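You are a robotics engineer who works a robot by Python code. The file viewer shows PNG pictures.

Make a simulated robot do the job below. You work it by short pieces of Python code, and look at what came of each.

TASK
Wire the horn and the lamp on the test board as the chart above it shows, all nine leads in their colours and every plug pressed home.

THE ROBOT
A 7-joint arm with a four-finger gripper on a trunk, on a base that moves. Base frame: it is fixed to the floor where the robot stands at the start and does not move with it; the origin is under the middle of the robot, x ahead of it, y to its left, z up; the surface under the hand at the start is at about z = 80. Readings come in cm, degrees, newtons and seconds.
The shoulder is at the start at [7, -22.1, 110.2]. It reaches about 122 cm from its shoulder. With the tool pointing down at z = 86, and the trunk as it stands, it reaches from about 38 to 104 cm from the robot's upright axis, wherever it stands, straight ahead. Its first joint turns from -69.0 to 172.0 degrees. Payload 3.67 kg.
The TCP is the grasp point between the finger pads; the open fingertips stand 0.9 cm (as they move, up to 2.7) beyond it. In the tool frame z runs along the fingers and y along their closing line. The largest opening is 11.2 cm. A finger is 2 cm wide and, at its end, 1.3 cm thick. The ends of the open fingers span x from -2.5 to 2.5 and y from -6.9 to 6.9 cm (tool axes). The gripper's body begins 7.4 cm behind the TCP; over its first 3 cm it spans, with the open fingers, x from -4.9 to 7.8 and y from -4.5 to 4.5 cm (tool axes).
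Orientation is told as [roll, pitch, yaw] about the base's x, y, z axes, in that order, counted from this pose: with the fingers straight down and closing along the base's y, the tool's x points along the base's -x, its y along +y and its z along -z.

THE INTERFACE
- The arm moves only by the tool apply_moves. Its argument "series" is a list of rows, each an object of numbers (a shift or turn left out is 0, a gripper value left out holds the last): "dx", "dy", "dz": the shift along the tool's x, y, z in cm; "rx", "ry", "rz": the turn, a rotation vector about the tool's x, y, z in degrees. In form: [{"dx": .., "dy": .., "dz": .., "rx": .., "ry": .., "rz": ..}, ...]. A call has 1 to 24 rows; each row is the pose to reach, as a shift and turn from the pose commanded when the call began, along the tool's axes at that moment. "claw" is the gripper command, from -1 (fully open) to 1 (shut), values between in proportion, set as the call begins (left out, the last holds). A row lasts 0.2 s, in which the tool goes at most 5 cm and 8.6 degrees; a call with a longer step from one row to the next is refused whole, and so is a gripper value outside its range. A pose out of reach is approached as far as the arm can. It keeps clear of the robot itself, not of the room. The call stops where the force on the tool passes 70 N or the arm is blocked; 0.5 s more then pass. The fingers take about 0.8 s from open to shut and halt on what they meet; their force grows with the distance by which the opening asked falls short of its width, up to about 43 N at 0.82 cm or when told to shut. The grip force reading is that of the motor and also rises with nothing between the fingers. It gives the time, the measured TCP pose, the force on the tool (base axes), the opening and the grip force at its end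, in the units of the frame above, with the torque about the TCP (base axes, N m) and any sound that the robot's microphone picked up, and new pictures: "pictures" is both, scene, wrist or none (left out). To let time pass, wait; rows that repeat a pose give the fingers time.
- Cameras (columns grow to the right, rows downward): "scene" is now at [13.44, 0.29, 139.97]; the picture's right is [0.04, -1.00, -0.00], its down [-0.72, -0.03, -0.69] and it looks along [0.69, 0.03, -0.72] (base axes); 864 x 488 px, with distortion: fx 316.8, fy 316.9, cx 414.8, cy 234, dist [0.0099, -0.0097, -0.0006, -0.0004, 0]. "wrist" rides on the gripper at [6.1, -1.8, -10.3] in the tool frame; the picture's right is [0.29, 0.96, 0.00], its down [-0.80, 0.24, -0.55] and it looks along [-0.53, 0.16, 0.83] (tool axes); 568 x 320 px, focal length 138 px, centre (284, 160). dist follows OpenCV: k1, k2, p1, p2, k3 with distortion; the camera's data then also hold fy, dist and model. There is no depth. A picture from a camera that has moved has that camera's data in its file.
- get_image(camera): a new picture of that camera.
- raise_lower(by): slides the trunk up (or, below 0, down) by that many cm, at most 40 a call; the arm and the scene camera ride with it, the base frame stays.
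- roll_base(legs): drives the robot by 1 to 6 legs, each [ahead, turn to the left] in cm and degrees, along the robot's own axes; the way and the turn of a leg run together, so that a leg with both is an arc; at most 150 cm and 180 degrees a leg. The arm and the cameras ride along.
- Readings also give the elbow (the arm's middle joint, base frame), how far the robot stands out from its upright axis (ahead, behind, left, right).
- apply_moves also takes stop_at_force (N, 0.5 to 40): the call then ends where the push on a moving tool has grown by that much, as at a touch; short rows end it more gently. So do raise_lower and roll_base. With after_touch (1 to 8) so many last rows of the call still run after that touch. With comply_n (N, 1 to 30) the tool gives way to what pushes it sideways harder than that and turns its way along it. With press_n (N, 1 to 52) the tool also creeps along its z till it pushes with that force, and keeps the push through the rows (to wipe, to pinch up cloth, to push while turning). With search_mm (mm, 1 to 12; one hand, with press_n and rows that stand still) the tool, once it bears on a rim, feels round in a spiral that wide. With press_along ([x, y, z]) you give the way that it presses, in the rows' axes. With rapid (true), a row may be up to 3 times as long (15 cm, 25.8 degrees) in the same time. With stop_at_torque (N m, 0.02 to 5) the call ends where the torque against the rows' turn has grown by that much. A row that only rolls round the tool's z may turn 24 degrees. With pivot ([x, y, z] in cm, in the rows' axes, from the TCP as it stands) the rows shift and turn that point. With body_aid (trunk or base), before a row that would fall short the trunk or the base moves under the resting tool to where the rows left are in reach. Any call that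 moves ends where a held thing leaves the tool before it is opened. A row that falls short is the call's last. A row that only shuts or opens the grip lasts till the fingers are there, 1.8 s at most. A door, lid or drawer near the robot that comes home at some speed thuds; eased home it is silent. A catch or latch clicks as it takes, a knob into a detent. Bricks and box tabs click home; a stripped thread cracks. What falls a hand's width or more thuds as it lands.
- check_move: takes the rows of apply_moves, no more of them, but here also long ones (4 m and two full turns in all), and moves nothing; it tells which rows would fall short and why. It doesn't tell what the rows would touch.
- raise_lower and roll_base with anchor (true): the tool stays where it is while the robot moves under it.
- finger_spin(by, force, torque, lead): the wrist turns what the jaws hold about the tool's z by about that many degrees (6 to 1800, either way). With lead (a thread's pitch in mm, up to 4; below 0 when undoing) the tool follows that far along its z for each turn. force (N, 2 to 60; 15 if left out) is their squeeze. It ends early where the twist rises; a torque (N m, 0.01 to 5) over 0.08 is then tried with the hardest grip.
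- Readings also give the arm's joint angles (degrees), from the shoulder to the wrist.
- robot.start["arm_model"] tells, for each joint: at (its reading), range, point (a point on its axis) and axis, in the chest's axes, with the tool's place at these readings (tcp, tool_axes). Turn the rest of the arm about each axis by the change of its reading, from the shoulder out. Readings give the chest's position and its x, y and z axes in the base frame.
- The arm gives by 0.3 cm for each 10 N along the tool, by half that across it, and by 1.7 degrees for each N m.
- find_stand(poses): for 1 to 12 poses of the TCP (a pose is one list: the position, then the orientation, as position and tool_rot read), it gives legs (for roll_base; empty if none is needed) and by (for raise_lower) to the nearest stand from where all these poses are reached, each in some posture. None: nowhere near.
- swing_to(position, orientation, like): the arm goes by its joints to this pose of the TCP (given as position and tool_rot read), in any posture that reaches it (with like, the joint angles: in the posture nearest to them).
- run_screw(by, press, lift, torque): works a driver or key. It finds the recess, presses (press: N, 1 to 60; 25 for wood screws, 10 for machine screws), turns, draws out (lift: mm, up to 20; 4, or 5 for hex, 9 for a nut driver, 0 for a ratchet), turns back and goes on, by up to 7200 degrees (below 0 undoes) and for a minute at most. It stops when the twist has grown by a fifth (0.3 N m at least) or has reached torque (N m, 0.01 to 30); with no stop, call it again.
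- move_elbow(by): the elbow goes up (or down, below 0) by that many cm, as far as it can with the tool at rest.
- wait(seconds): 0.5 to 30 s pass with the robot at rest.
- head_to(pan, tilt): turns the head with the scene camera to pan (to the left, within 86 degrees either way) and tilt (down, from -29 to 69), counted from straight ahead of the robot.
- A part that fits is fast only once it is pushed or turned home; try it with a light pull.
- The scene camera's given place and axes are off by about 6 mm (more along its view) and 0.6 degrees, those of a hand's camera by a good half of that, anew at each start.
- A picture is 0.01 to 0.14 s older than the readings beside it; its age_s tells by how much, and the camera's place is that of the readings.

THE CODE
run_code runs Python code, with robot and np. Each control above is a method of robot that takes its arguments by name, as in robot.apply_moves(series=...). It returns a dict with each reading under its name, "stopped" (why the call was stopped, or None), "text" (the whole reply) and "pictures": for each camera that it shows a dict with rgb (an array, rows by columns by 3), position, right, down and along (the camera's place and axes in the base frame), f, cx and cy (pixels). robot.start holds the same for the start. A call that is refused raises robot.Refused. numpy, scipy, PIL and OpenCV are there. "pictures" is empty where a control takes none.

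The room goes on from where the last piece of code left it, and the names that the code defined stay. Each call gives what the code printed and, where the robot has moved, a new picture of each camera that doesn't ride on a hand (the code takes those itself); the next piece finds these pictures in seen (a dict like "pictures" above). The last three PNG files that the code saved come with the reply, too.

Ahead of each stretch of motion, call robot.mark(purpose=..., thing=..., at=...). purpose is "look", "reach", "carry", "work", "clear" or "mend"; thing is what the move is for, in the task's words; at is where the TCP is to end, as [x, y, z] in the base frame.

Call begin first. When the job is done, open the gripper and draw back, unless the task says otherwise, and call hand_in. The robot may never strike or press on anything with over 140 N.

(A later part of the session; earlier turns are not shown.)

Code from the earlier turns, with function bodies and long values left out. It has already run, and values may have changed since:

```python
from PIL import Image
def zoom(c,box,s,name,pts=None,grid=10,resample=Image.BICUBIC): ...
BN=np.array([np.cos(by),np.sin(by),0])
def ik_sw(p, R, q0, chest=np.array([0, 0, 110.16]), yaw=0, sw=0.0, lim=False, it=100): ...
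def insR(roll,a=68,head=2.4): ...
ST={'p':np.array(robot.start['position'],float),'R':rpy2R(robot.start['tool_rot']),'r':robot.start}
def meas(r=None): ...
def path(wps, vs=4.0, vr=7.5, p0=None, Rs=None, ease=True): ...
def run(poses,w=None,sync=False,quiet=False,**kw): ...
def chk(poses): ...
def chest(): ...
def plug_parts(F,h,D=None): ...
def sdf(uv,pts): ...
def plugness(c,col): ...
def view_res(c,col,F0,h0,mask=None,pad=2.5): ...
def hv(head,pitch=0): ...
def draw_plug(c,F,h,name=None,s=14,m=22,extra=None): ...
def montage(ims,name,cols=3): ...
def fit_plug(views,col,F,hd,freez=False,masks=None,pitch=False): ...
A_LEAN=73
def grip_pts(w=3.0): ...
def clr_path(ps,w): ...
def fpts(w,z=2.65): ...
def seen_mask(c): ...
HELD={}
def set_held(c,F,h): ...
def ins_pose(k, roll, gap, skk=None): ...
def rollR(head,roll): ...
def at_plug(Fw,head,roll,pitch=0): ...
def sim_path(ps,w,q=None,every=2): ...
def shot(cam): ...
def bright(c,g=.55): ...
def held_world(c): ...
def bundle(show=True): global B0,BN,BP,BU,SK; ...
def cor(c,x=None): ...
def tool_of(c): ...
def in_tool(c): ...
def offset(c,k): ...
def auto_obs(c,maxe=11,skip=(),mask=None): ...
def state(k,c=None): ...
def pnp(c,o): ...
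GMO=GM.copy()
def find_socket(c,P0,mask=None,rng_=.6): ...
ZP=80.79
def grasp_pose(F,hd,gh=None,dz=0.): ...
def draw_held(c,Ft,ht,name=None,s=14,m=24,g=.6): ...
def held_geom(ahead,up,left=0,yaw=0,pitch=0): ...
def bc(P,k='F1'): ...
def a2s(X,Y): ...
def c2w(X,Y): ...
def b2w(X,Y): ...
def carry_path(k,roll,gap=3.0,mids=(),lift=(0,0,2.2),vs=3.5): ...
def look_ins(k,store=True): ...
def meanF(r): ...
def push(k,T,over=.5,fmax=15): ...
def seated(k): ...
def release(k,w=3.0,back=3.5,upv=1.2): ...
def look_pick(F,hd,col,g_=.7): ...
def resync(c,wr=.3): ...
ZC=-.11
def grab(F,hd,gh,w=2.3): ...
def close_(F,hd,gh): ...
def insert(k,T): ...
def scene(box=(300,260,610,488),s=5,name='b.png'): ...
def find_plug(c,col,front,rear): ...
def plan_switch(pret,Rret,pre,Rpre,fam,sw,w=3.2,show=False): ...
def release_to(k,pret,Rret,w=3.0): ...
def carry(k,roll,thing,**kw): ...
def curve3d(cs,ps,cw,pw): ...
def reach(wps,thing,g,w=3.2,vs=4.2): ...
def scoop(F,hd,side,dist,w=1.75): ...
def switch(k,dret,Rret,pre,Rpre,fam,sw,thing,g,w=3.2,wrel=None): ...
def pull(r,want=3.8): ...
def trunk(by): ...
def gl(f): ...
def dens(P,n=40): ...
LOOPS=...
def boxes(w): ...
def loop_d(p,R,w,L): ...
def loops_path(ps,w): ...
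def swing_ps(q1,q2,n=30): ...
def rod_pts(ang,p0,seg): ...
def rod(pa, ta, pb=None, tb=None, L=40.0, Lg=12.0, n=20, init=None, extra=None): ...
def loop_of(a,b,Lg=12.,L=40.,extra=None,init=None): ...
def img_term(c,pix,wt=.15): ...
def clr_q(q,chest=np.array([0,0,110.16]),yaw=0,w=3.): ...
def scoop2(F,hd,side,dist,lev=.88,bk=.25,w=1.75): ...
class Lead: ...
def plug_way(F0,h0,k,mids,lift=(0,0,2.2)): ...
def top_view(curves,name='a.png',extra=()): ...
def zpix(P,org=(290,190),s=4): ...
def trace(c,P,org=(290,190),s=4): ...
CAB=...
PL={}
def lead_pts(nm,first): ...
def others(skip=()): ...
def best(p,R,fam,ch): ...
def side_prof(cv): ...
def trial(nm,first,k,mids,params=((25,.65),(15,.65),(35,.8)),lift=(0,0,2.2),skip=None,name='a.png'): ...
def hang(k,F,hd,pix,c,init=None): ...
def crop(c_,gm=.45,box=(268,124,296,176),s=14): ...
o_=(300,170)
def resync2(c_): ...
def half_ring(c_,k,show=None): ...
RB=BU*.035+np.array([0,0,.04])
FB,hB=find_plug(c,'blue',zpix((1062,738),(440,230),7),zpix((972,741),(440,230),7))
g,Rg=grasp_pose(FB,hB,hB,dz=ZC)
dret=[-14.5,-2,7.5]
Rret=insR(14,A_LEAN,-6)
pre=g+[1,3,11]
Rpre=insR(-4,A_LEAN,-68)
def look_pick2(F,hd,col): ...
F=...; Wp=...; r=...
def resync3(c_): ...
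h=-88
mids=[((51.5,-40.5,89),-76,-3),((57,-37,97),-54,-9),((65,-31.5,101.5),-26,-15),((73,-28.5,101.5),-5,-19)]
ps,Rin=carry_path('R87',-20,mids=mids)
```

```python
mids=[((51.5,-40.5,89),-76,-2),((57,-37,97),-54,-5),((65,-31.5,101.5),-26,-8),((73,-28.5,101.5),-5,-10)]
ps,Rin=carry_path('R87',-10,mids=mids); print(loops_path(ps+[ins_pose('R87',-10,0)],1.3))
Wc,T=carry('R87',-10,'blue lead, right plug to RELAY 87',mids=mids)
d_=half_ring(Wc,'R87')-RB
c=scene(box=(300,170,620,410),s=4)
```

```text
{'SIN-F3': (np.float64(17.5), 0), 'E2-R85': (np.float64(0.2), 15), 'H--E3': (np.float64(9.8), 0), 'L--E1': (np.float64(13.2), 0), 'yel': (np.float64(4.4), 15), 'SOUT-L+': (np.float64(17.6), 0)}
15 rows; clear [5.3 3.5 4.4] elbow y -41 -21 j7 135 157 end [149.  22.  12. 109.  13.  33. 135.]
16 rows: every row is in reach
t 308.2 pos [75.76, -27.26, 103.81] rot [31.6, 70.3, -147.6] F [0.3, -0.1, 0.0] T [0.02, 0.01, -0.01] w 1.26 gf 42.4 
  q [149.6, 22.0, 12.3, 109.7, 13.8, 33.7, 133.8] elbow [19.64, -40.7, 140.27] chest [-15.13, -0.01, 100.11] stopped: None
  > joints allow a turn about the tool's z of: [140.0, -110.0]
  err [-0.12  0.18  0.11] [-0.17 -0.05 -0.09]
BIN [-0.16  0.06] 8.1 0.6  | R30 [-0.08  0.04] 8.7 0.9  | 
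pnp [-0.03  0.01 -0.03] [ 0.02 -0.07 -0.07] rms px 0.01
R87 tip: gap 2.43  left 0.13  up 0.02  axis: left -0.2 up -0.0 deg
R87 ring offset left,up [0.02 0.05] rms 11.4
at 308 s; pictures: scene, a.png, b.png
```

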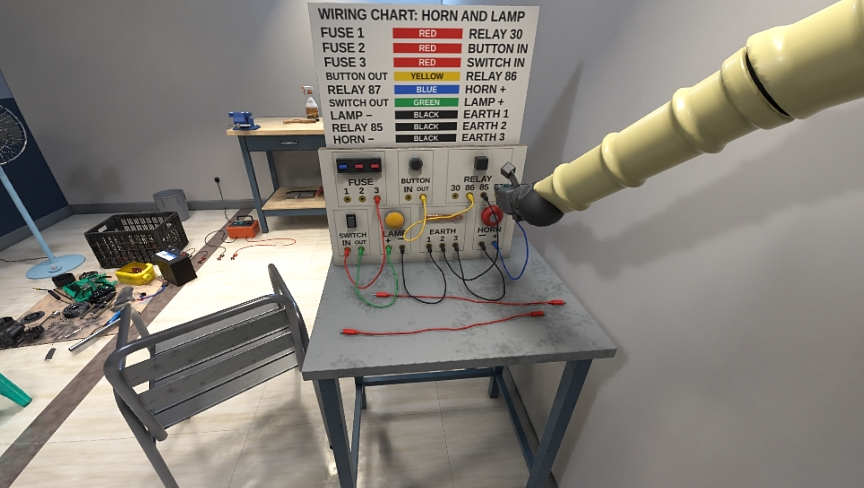

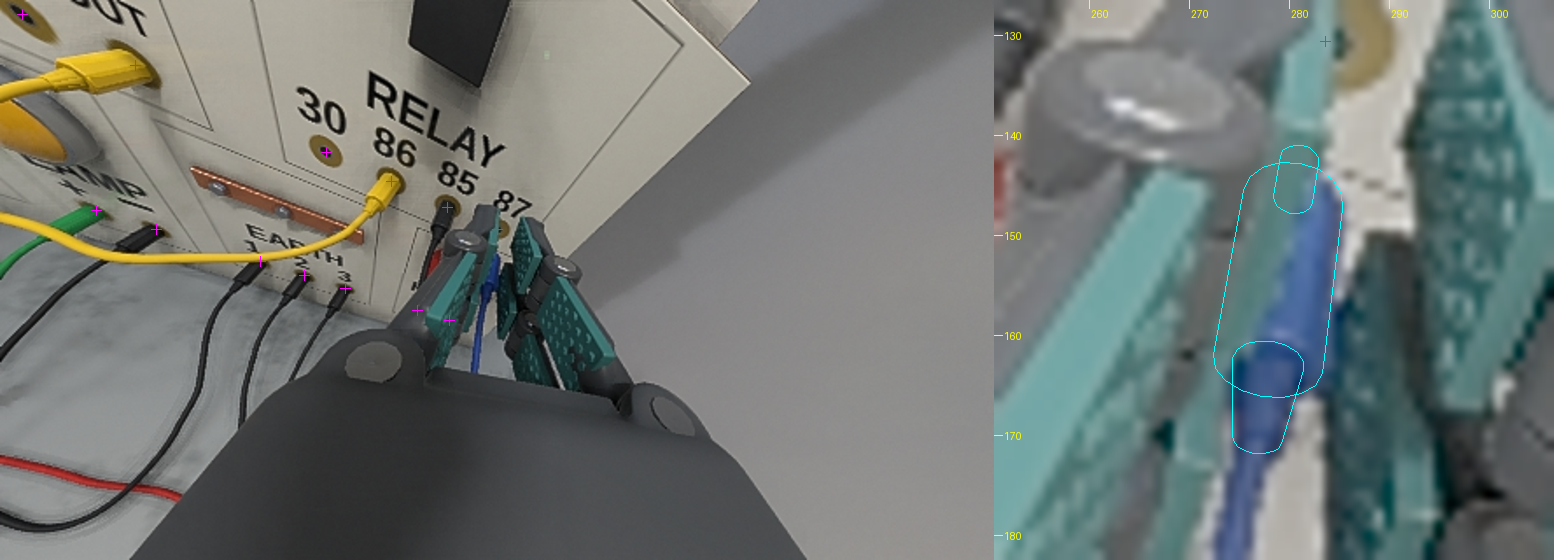

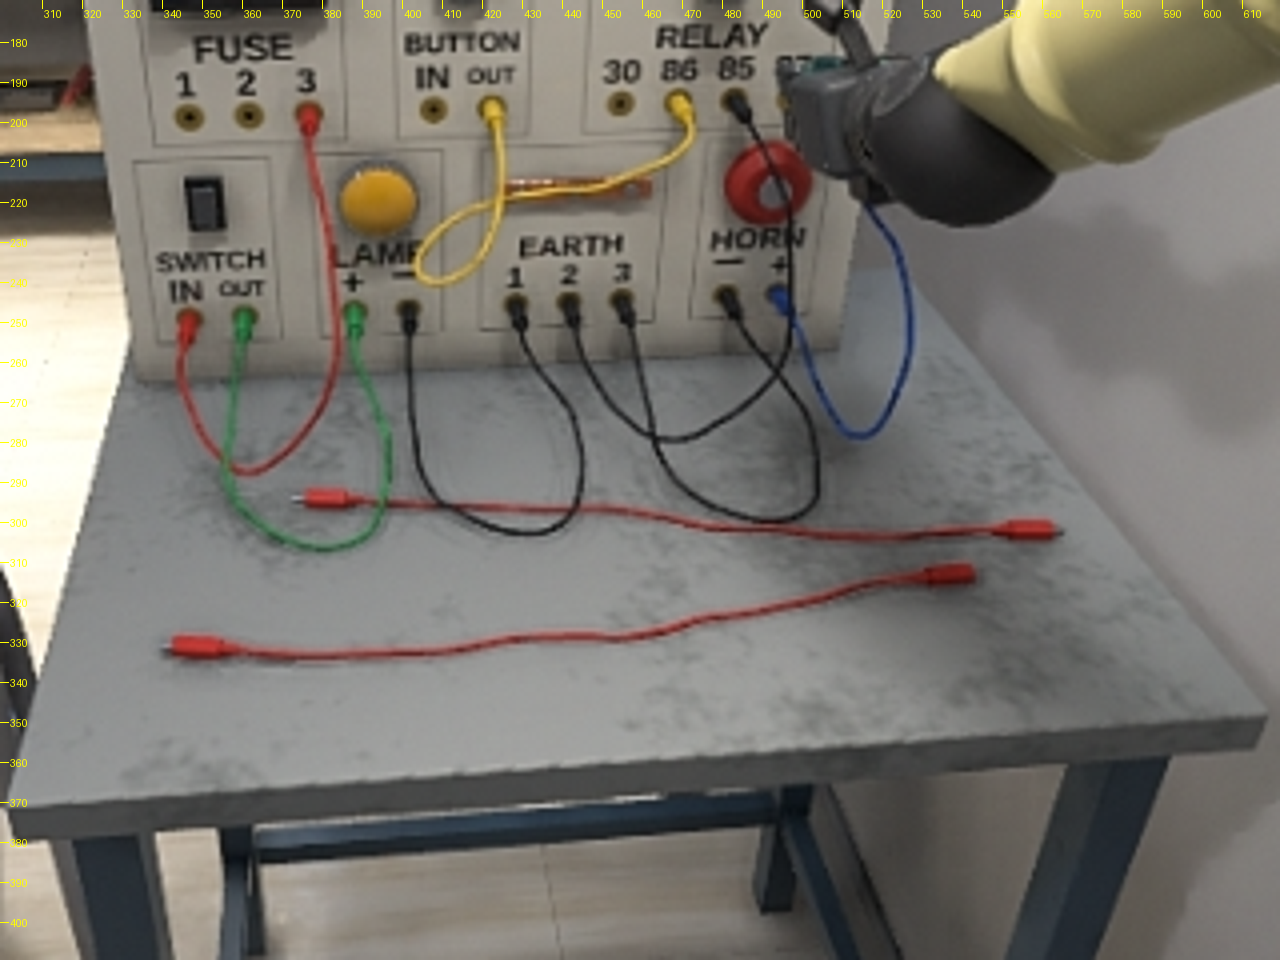

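```python
ok=insert('R87',T)
c=scene(box=(300,170,620,410),s=4)
```

```text
t 311.6 pos [78.94, -27.32, 103.75] rot [30.4, 69.8, -148.8] F [-13.0, 0.3, 2.7] T [-0.03, 0.25, -0.05] w 1.26 gf 42.4 
  q [147.1, 20.7, 12.6, 104.7, 14.7, 30.4, 133.7] elbow [21.61, -39.76, 138.92] chest [-15.08, -0.05, 99.99] stopped: None
  > joints allow a turn about the tool's z of: [140.0, -120.0]
  > heard: snap
  err [-0.58  0.1   0.07] [-0.09  0.59 -0.16]
pull N 4.3 [] None
R30 [ 0.04 -0.11] 8.2 0.9  | 
pnp [ 0.02 -0.05 -0.  ] [0.05 0.02 0.05] rms px 0.01
R87 tip: gap -0.83  left 0.09  up -0.11  axis: left 0.1 up 0.3 deg
socket from finger corner: ahead,left,up [ 1.72 -0.11  0.78]
SEATED
at 313 s; pictures: scene, a.png, b.png
```

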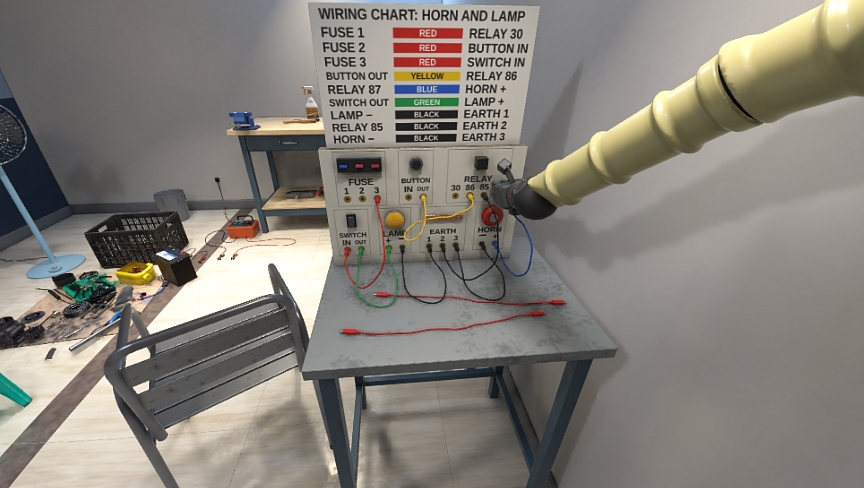

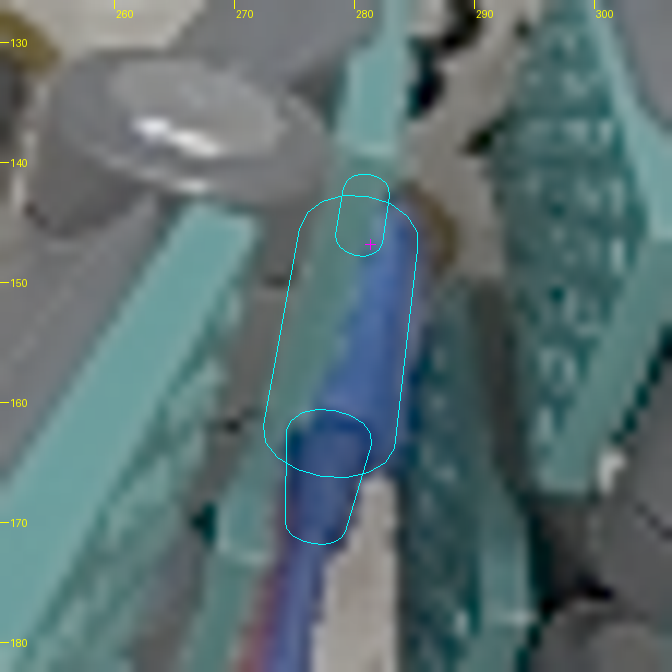

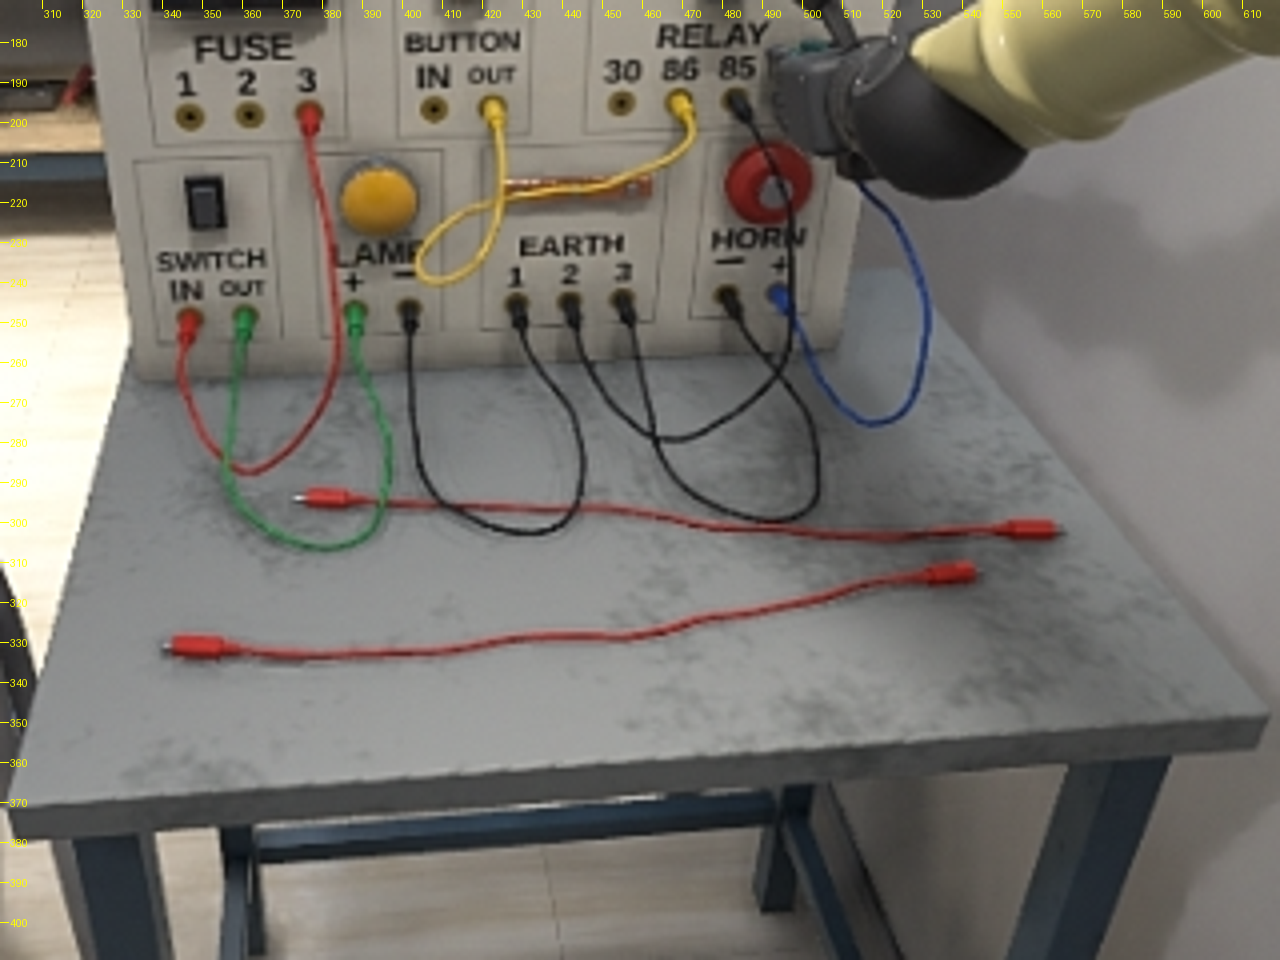

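```python
CAB.pop('blue')
PL['redBL']=find_plug(c,'red',zpix((305,497),o_),zpix((347,498),o_)); PL['redBR']=find_plug(c,'red',zpix((1055,529),o_),zpix((1006,529),o_))
PL['redCR']=find_plug(c,'red',zpix((973,573),o_),zpix((928,575),o_)); PL['redCL']=find_plug(c,'red',zpix((173,647),o_),zpix((222,648),o_))
f9=img_term(c,zpix([(870,190),(900,220),(920,270),(928,320),(918,380),(895,415),(865,423),(835,400),(810,350)],o_),.4)
LOOPS['H+-R87']=dens(loop_of('H+','R87',9.5,40.2,extra=f9)); print(LOOPS['H+-R87'][::3].round(1).tolist())
f9=img_term(c,zpix([(238,370),(228,440),(232,490),(265,533),(320,548),(368,532),(388,480),(382,410),(365,360)],o_),.4)
LOOPS['SOUT-L+']=dens(loop_of('SOUT','L+',9.5,40.2,extra=f9))
f9=img_term(c,zpix([(409,380),(415,460),(445,505),(520,533),(570,520),(583,460),(570,400),(540,360)],o_),.4)
LOOPS['L--E1']=dens(loop_of('L-','E1',9.5,40.2,extra=f9))
mR=[((52,-39,85),-92,0),((42,-35.5,91),-98,-3),((37,-30,99),-95,-8),((45,-24,102),-65,-10),((58,-18.5,102),-28,-12),((70,-16.2,101.5),-3,-14)]
ps_,cv=trial('redB','R','R30',mR,params=((25,.65),(18,.55)),lift=(-.8,0,1.2))
print([(cv_[-1].round(1).tolist()) for cv_ in cv[::3]])
```

```text
red [65.92  6.18 80.79] 81.6
red [ 60.62 -40.41  80.79] -91.4
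red [ 57.07 -33.83  80.79] -83.1
red [53.24 12.78 80.79] 81.7
[[79.1, -28.7, 85.5], [76.1, -29.0, 85.1], [73.2, -29.2, 84.2], [70.1, -29.6, 83.8], [67.2, -30.3, 84.4], [65.1, -31.1, 86.4], [64.3, -31.8, 89.3], [64.7, -32.1, 92.4], [66.2, -32.0, 95.1], [68.2, -31.6, 97.3], [70.7, -30.5, 98.8], [73.3, -29.1, 99.8], [76.1, -28.2, 100.8], [79.1, -27.7, 101.2]]
25 0.65 (array([62. ,  0.8, 80.8]), 81, 2) [(5.8, -0.0, 0.3), (8.0, -0.2, 0.2), (10.2, -0.6, 0.2), (12.3, -1.3, 0.4), (14.2, -2.3, 0.9), (15.9, -3.4, 1.9), (17.2, -4.7, 3.2)]
18 0.55 (array([61.9,  0.3, 80.9]), 81, 3) [(5.8, -0.0, 0.3), (8.0, -0.2, 0.2), (10.2, -0.6, 0.2), (12.3, -1.3, 0.4), (14.2, -2.3, 0.9), (15.8, -3.5, 1.9), (17.1, -4.9, 3.2)]
[[65.6, 6.3, 80.8], [66.1, 4.7, 80.8], [65.6, 1.6, 80.8], [63.7, -1.1, 80.8], [63.8, -1.6, 80.9], [63.9, -1.6, 80.9], [63.9, -1.7, 80.9], [63.9, -1.5, 80.9], [62.7, 0.0, 80.9]]
at 313 s; pictures: c.png, a.png
```

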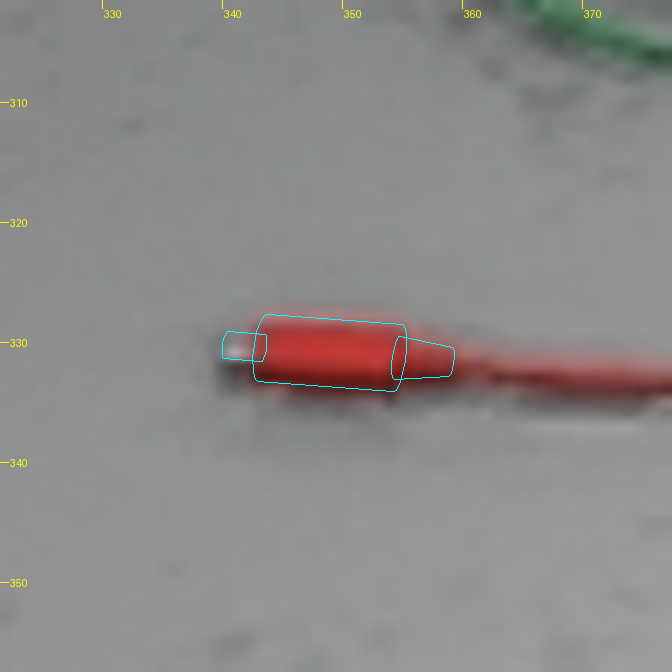

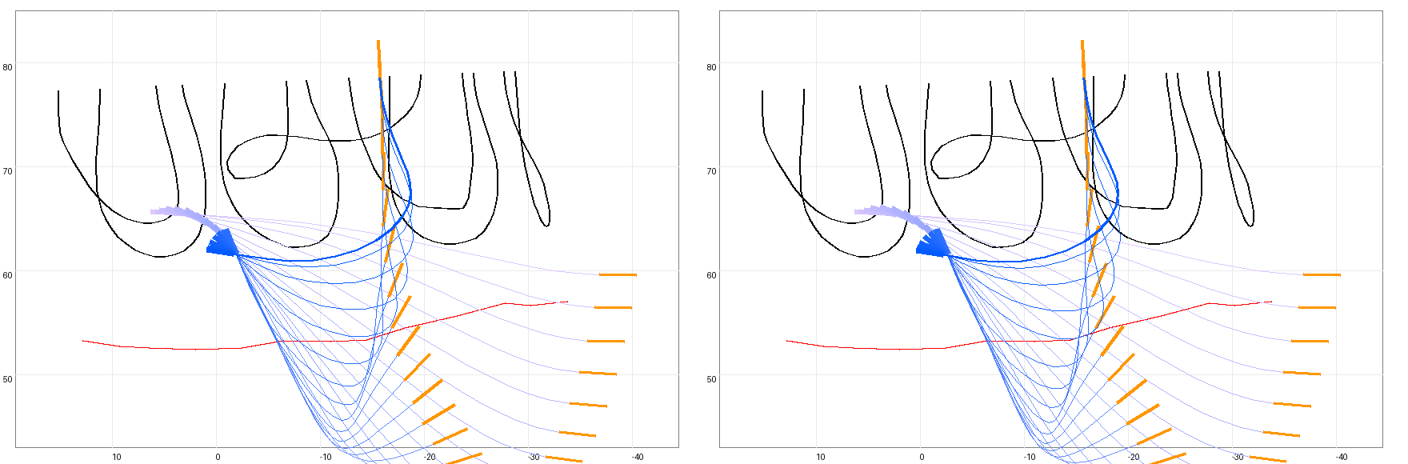

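```python
mR=[((55,-40,87.5),-92,0),((44,-38,94),-96,-3),((35.5,-33,102),-97,-8),((44,-25,102.5),-68,-10),((58,-18.5,102),-30,-12),((70,-16.2,101.5),-3,-14)]
ps_,cv=trial('redB','R','R30',mR,params=((25,.65),(18,.55)),lift=(-.5,0,2))
print([(cv_[-1].round(1).tolist()) for cv_ in cv[::3]])
HELD['F'],HELD['h']=held_geom(1.85,.72,0)
q0_,_=ik_sw(*grasp_pose(*PL['redBR'],dz=ZC),np.array([128,10,16,103,87,91,152.]),chest(),sw=3); sim_path(ps_,1.3,q=q0_,every=2)
```

```text
25 0.65 (array([58.9, -3.3, 80.8]), 89, 2) [(5.8, -0.0, 0.3), (8.0, -0.2, 0.2), (10.2, -0.7, 0.2), (12.2, -1.5, 0.4), (14.1, -2.7, 1.0), (15.6, -4.0, 2.0), (16.6, -5.4, 3.3)]
18 0.55 (array([58.8, -3.7, 80.9]), 89, 3) [(5.8, -0.0, 0.3), (8.0, -0.2, 0.2), (10.2, -0.7, 0.2), (12.2, -1.6, 0.4), (14.1, -2.7, 1.0), (15.5, -4.1, 2.0), (16.6, -5.5, 3.3)]
[[65.6, 6.3, 80.8], [65.9, 3.4, 80.8], [64.5, -1.1, 80.9], [60.9, -5.3, 80.8], [61.1, -5.8, 80.9], [61.2, -5.9, 80.9], [61.3, -6.0, 80.9], [61.4, -5.9, 80.9], [59.7, -4.0, 80.9]]
0 [ 60.3 -36.7  85.1] [131.  -2.   6. 101. 103.  81. 150.] True grip [ 1.8 14.7 13. ] arm [ 6.4 16.4 23.4] elb [ 34. -20. 131.]
2 [ 55.2 -36.3  89.9] [138.  -2.   7. 109. 104.  82. 151.] True grip [ 6.5 19.4 13.4] arm [11.2 20.8 23.4] elb [ 29. -20. 136.]
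4 [ 49.2 -35.4  93.5] [145.  -2.   8. 116. 107.  84. 151.] True grip [10.1 24.9 14.2] arm [14.8 25.4 23.4] elb [ 25. -20. 140.]
6 [ 43.5 -33.9  97.3] [151.  -2.  10. 122. 111.  86. 149.] True grip [13.8 29.5 15.6] arm [18.6 29.3 23.4] elb [ 20. -20. 144.]
8 [ 38.6 -31.8 101.9] [159.  -2.  14. 127. 115.  89. 145.] True grip [18.4 33.7 17.7] arm [23.2 33.4 23.4] elb [ 14. -20. 147.]
10 [ 36.7 -27.9 104.6] [163.  -3.  19. 129. 116.  91. 141.] True grip [21.  36.5 21.8] arm [25.8 36.4 23.4] elb [ 10. -18. 149.]
12 [ 40.6 -23.3 104.9] [163.  -4.  25. 129. 108.  87. 137.] True grip [21.3 34.9 26.1] arm [26.1 38.  23.4] elb [ 10. -17. 149.]
14 [ 44.9 -20.1 104.9] [163.  -3.  27. 129.  98.  81. 134.] True grip [21.3 30.6 29.3] arm [26.1 38.9 23.4] elb [ 10. -18. 149.]
16 [ 49.5 -17.7 104.7] [162.  -2.  27. 129.  85.  74. 132.] True grip [21.  25.9 31.9] arm [25.8 38.9 23.4] elb [ 11. -19. 148.]
18 [ 54.6 -16.2 104.4] [161.   2.  25. 129.  69.  66. 131.] True grip [20.7 21.3 33.7] arm [25.6 37.3 23.4] elb [ 12. -22. 148.]
20 [ 60.6 -15.6 104.2] [158.   7.  22. 127.  50.  58. 129.] True grip [20.4 16.3 34.4] arm [25.2 34.  18.8] elb [ 15. -27. 147.]
22 [ 67.3 -15.4 103.9] [153.  13.  20. 121.  33.  48. 127.] True grip [20.1 10.1 33.4] arm [24.9 28.6 13.1] elb [ 18. -32. 144.]
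24 [ 74.3 -15.3 103.6] [148.  14.  20. 112.  27.  41. 125.] True grip [19.9  4.5 32.8] arm [24.7 21.5 11.7] elb [ 22. -34. 141.]
26 [ 78.4 -15.2 103.6] [145.  13.  20. 106.  28.  38. 124.] True grip [19.9  0.5 33. ] arm [24.7 17.6 12.9] elb [ 24. -33. 140.]
at 313 s; pictures: a.png
```

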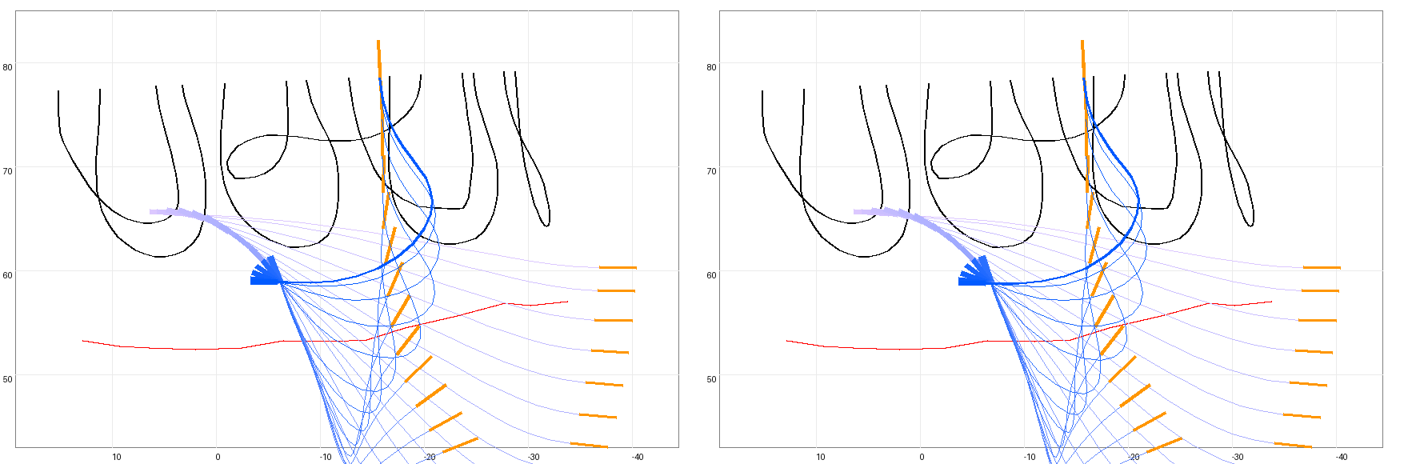

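```python
FR,hR=PL['redBR']; hR=-90.5; g,Rg=grasp_pose(FR,hR,hR,dz=ZC)
pa_=ST['p'].copy(); Ra=ST['R']
wps=[(pa_-BN*2.4+Ra[:,0]*.9,Ra),(np.array([68.,-28.5,105.3]),insR(-10,A_LEAN,-14)),(np.array([58.5,-32,100]),insR(-6,A_LEAN,-52)),(g+[-2.8,.5,7],insR(0,A_LEAN,-85)),(g+[0,0,1.7],Rg)]
ps=[(pa_,Ra)]+path(wps,vs=4.2); q=sim_path(ps+[(g,Rg)],2.4,every=3)
for k in ('H+-R87','E2-R85','H--E3'): print(k,[float(round(loop_d(p_,R_,2.4,LOOPS[k]),1)) for p_,R_ in ps+[(g,Rg)]])
ck=chk(ps+[(g,Rg)])
```

```text
0 [ 79.  -27.3 103.6] [147.  21.  13. 105.  14.  31. 134.] True grip [19.9  0.4 20.9] arm [24.8 16.5  5.5] elb [ 22. -40. 139.]
3 [ 68.7 -28.3 105.3] [157.  12.   8. 119.  31.  42. 136.] True grip [21.5  8.3 21.3] arm [26.5 25.5 12.8] elb [ 15. -33. 145.]
6 [ 61.2 -30.3 103.3] [158.   2.   7. 124.  57.  54. 139.] True grip [19.6 16.3 19. ] arm [24.4 29.7 22. ] elb [ 15. -23. 147.]
9 [ 58.3 -32.6  98.9] [152.  -3.   7. 120.  79.  64. 142.] True grip [15.3 19.  16.3] arm [20.1 27.5 23.4] elb [ 19. -19. 144.]
12 [ 57.9 -35.7  92.3] [142.  -4.   5. 111.  96.  74. 147.] True grip [ 8.9 18.3 13.6] arm [13.5 22.7 23.4] elb [ 27. -18. 138.]
15 [ 60.6 -36.7  85. ] [131.  -4.   4. 100. 103.  79. 149.] True grip [ 1.6 14.5 13. ] arm [ 6.3 16.3 23.4] elb [ 34. -18. 131.]
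16 [ 60.6 -36.7  83.3] [129.  -4.   4. 100. 103.  78. 150.] True grip [-0.1 14.6 13. ] arm [ 4.6 16.3 23.4] elb [ 34. -18. 130.]
H+-R87 [0.0, 0.4, 1.6, 3.3, 4.3, 4.9, 5.1, 5.1, 4.8, 4.3, 4.3, 3.2, 2.9, 2.2, 0.3, 0.0, 0.0]
E2-R85 [0.0, 1.1, 1.9, 4.1, 5.8, 7.2, 8.6, 9.5, 9.2, 8.8, 8.5, 6.9, 5.7, 4.1, 1.7, 0.7, 0.9]
H--E3 [14.6, 15.3, 16.4, 17.4, 17.9, 17.9, 17.6, 17.1, 16.4, 15.5, 14.1, 12.0, 9.3, 6.1, 2.8, 1.4, 0.2]
17 rows: every row is in reach
at 313 s; pictures: scene
```

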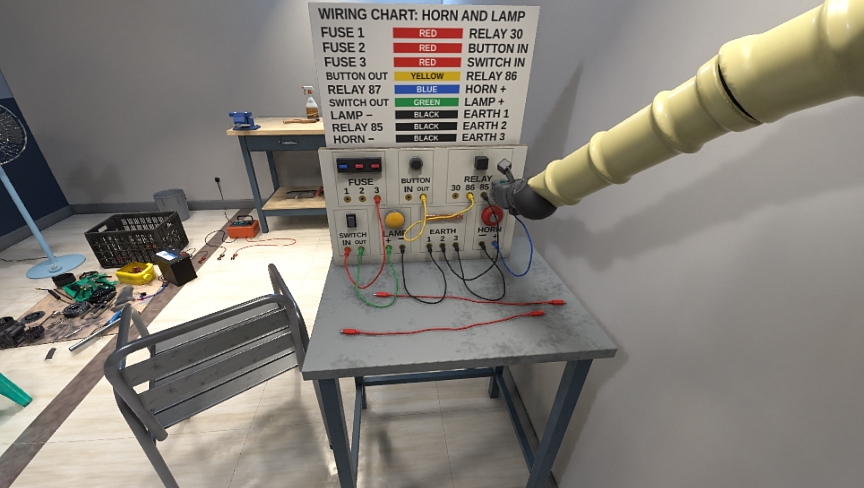

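```python
robot.mark(purpose='clear',thing='plug in RELAY 87',at=ps[3][0].tolist())
r=run(ps[:1],w=2.4,quiet=True)
robot.mark(purpose='reach',thing='red lead under the loops, right plug',at=g.tolist())
r=run(ps[1:])
Wp,F,h=look_pick2(FR,hR,'red')
```

```text
t 317.5 pos [60.61, -36.95, 84.96] rot [0.0, 73.1, 89.6] F [-0.5, 0.4, 0.8] T [-0.01, 0.03, -0.03] w 2.33 gf 0.2 
  q [130.8, -2.9, 4.6, 100.7, 102.6, 79.5, 149.7] elbow [33.52, -19.03, 131.19] chest [-15.04, 0.03, 99.9] stopped: None
  > joints allow a turn about the tool's z of: [20.0, -320.0]
  err [-0.04 -0.25 -0.03] [-0.1  0.   0.1]

plug [ 60.65 -40.51  80.79] -91.5 moved [ 0.04 -0.09  0.  ]
tool-cmd [-0.17 -0.12  0.04] read-cmd [-0.04 -0.25 -0.03]
at 317 s; pictures: scene, a.png
```

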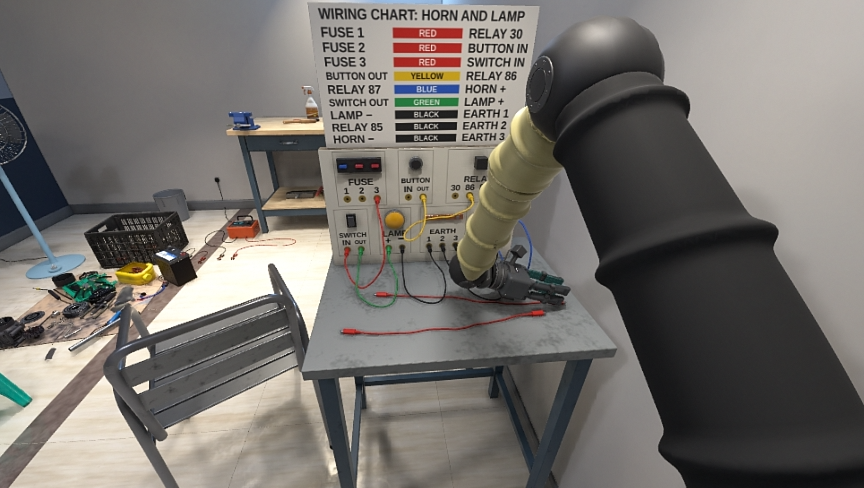

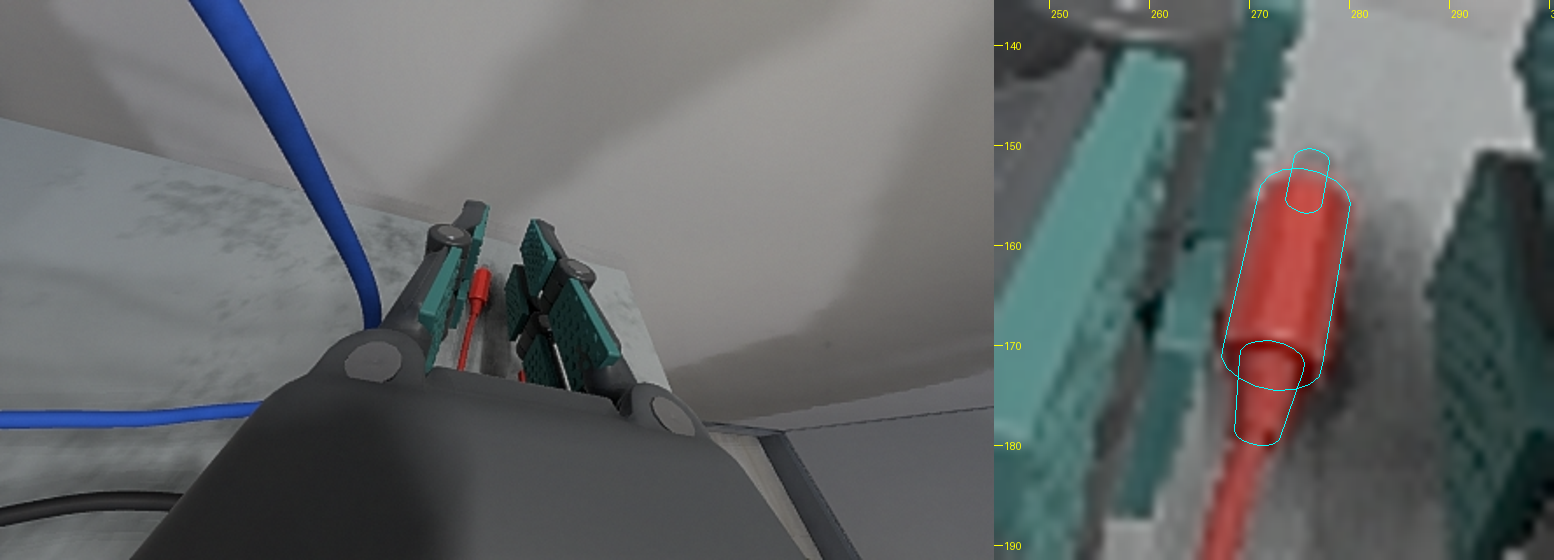

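```python
resync3(Wp); h=-91.4; Wg=grab(F,h,h,w=2.0)
```

```text
t 319.0 pos [60.55, -36.81, 83.2] rot [-0.1, 73.0, 88.8] F [-0.1, -0.5, 0.1] T [0.02, -0.01, 0.02] w 2.05 gf 0.0 
  q [129.0, -3.0, 4.5, 99.6, 103.0, 79.7, 150.6] elbow [34.62, -19.35, 129.76] chest [-15.04, 0.04, 99.9] stopped: None
  > joints allow a turn about the tool's z of: [20.0, -320.0]
  err [-0.19 -0.01 -0.09] [-0.   -0.03  0.3 ]
t 319.6 pos [60.57, -36.82, 83.16] rot [0.0, 72.9, 88.9] F [-0.8, -0.1, -0.4] T [0.01, 0.03, 0.0] w 1.27 gf 42.9 
  q [129.0, -2.9, 4.5, 99.6, 103.0, 79.7, 150.5] elbow [34.65, -19.31, 129.72] chest [-15.03, 0.03, 99.9] stopped: None
  > mean force: [-0.02, 0.09, -0.08]
  > joints allow a turn about the tool's z of: [20.0, -320.0]
  err [-0.17 -0.02 -0.13] [ 0.1 -0.   0.3]

corner [ 60.64 -38.74  80.05] tool-cmd [-0.03 -0.08  0.02] ahead 1.77 up 0.74
at 320 s; pictures: scene, a.png
```

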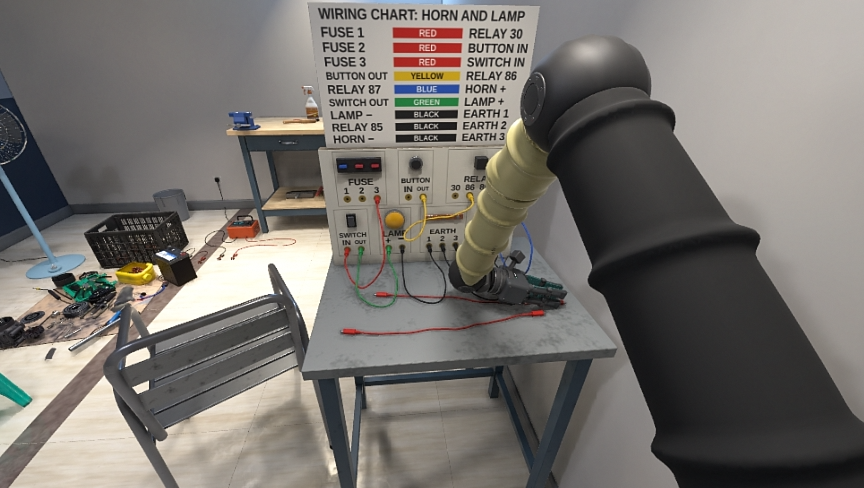

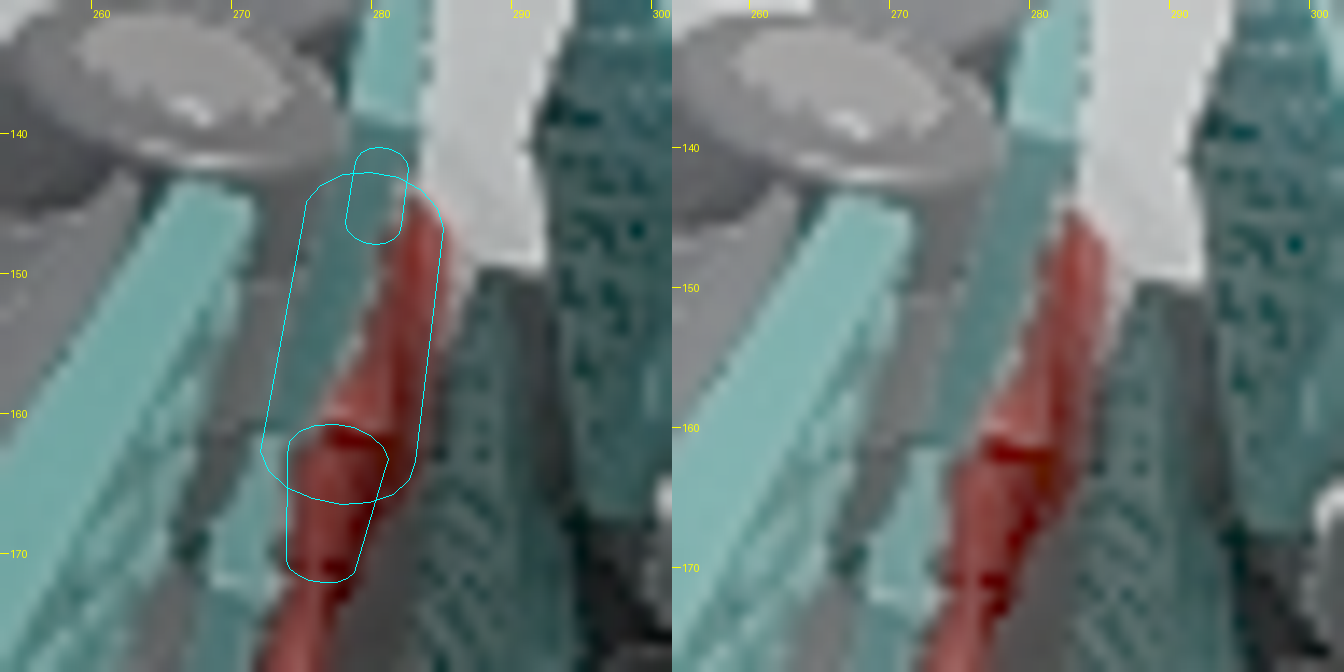

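```python
HELD['F'],HELD['h']=held_geom(1.73,.73,-.03)
m1=[((55,-40.2,88),-92,0),((44,-38,94.5),-96,-3),((37,-34,100.5),-97,-7)]
wps=[(ST['p']+[-.6,0,2],ST['R'])]+[at_plug(*m) for m in m1]; ps=path(wps,vs=2.8); ck=chk(ps)
if 'every row' in ck['text']:
    robot.mark(purpose='carry',thing='red lead, right plug to RELAY 30 (drawing the lead out from under the loops)',at=ins_pose('R30',-12,3)[0].tolist())
    r=run(ps)
    c=scene(box=(300,170,620,410),s=4)
    Wm2=shot('wrist'); zoom(Wm2,(0,0,568,320),1.8,'a.png',grid=0)
```

```text
13 rows: every row is in reach
t 322.7 pos [37.64, -30.43, 102.95] rot [22.2, 71.8, 104.2] F [-0.5, -0.5, -0.5] T [-0.01, -0.01, 0.02] w 1.27 gf 43.0 
  q [160.4, -4.0, 14.1, 126.8, 118.2, 88.9, 143.1] elbow [12.62, -17.5, 147.66] chest [-15.02, 0.04, 99.9] stopped: None
  > joints allow a turn about the tool's z of: [30.0, -320.0]
  err [-0.13 -0.    0.  ] [-0.1  -0.21  0.02]
at 323 s; pictures: scene, b.png, a.png
```

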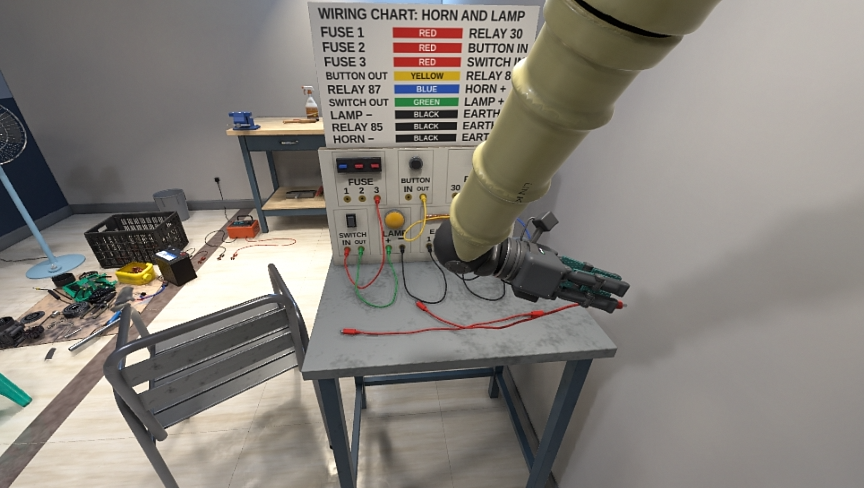

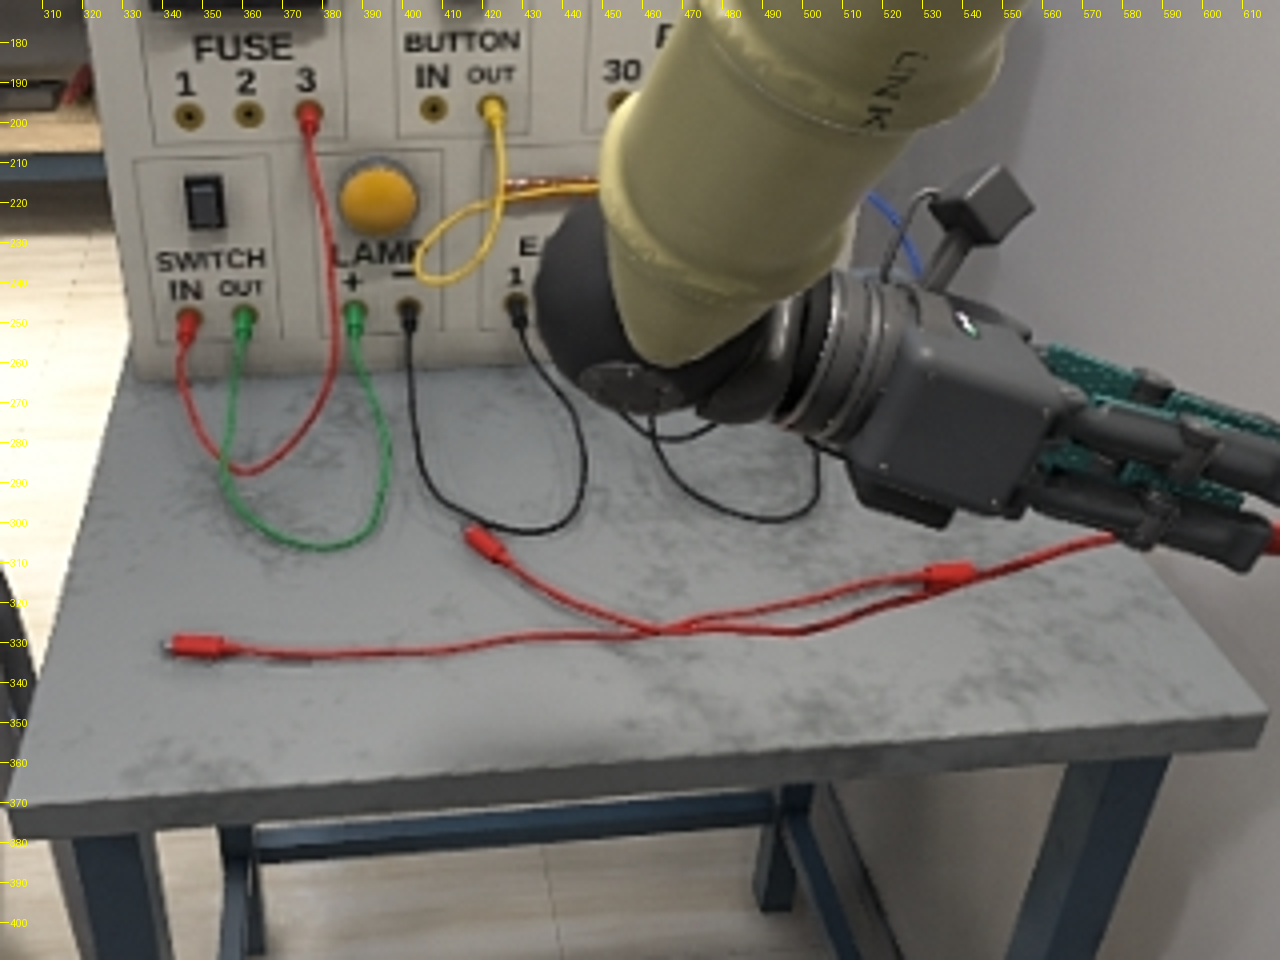

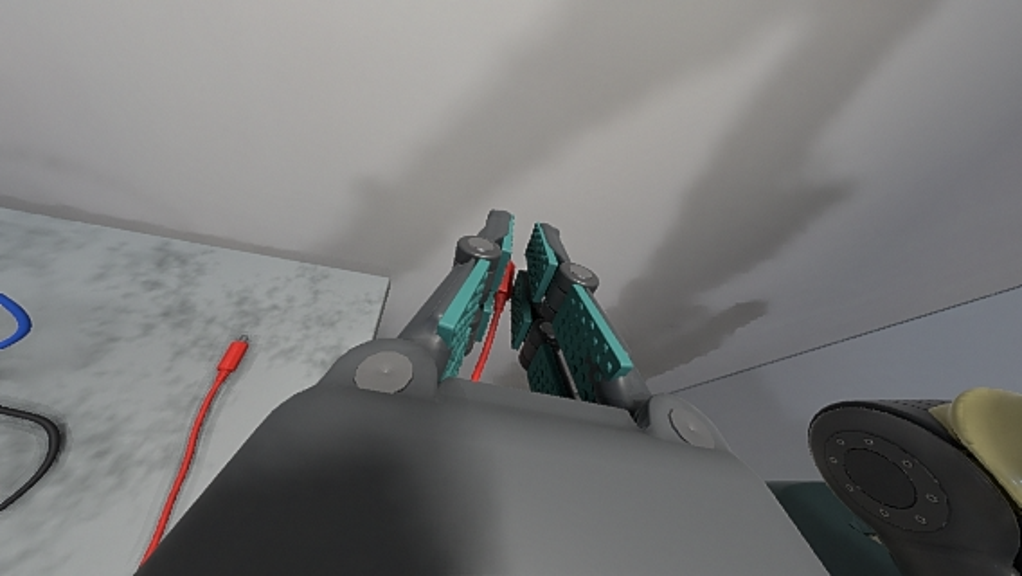

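```python
FL,hL=find_plug(c,'red',zpix((470,532),o_),zpix((498,553),o_))
Fh,hh=ST['p']+ST['R']@HELD['F'],ST['R']@HELD['h']
ini=[Fh-3.55*hh,Fh-8*hh+[1,0,-1.5],(46,-17,88),(52,-11,81.5),FL-3.55*hv(hL),FL]
def sim_rest(mids,k,roll,mp=25,mu=.65):
    Ld=Lead(ini,mp=mp,mu=mu,L=40.2); Ld.ta=-hh
    P=rod(Fh-3.55*hh,-hh,FL-3.55*hv(hL),hv(hL),L=40.2,Lg=9.5,init=dens(ini[:-1],21)); Ld=Lead(np.vstack([P,FL]),mp=mp,mu=mu,L=40.2); Ld.step(Fh-3.55*hh,-hh)
    ps=path([at_plug(*m) for m in mids]+[ins_pose(k,roll,gp) for gp in (4.5,3,0)],vs=3.2); cv=Ld.follow([(p+R@HELD['F'],R@HELD['h']) for p,R in ps]); print(Ld.free(),[tuple(float(v) for v in t) for t in side_prof(cv)][3:8]); return cv
ims=[]
for ex in ((35.5,-33,102.3),(35,-32.5,103.3)):
    mids=[(ex,-96,-8),((44,-25,103),-68,-10),((58,-18.5,102.5),-30,-11),((70,-16.2,102),-3,-12)]
    ims.append(top_view(sim_rest(mids,'R30',-12),None,others(('redB',))).crop((0,20,880,600)).resize((704,464)))
montage(ims,'a.png',2)
for ro in (-25,-12,0,10): print(ro,loops_path([ins_pose('R30',ro,gp) for gp in (6,3,0)],1.3)['yel'])
```

```text
red [61.74 -4.25 80.79] 36.9
(array([59.2, -3.4, 80.8]), 88, 2) [(10.2, -0.7, 0.2), (12.2, -1.6, 0.4), (14.1, -2.7, 1.0), (15.5, -4.0, 2.0), (16.6, -5.5, 3.3)]
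(array([58.3, -3.8, 80.8]), 91, 2) [(10.2, -0.7, 0.2), (12.2, -1.5, 0.4), (14.1, -2.7, 1.0), (15.6, -4.0, 1.9), (16.6, -5.5, 3.3)]
-25 (np.float64(0.5), 0)
-12 (np.float64(0.3), 0)
0 (np.float64(0.0), 0)
10 (np.float64(0.0), 0)
at 323 s; pictures: c.png, a.png
```

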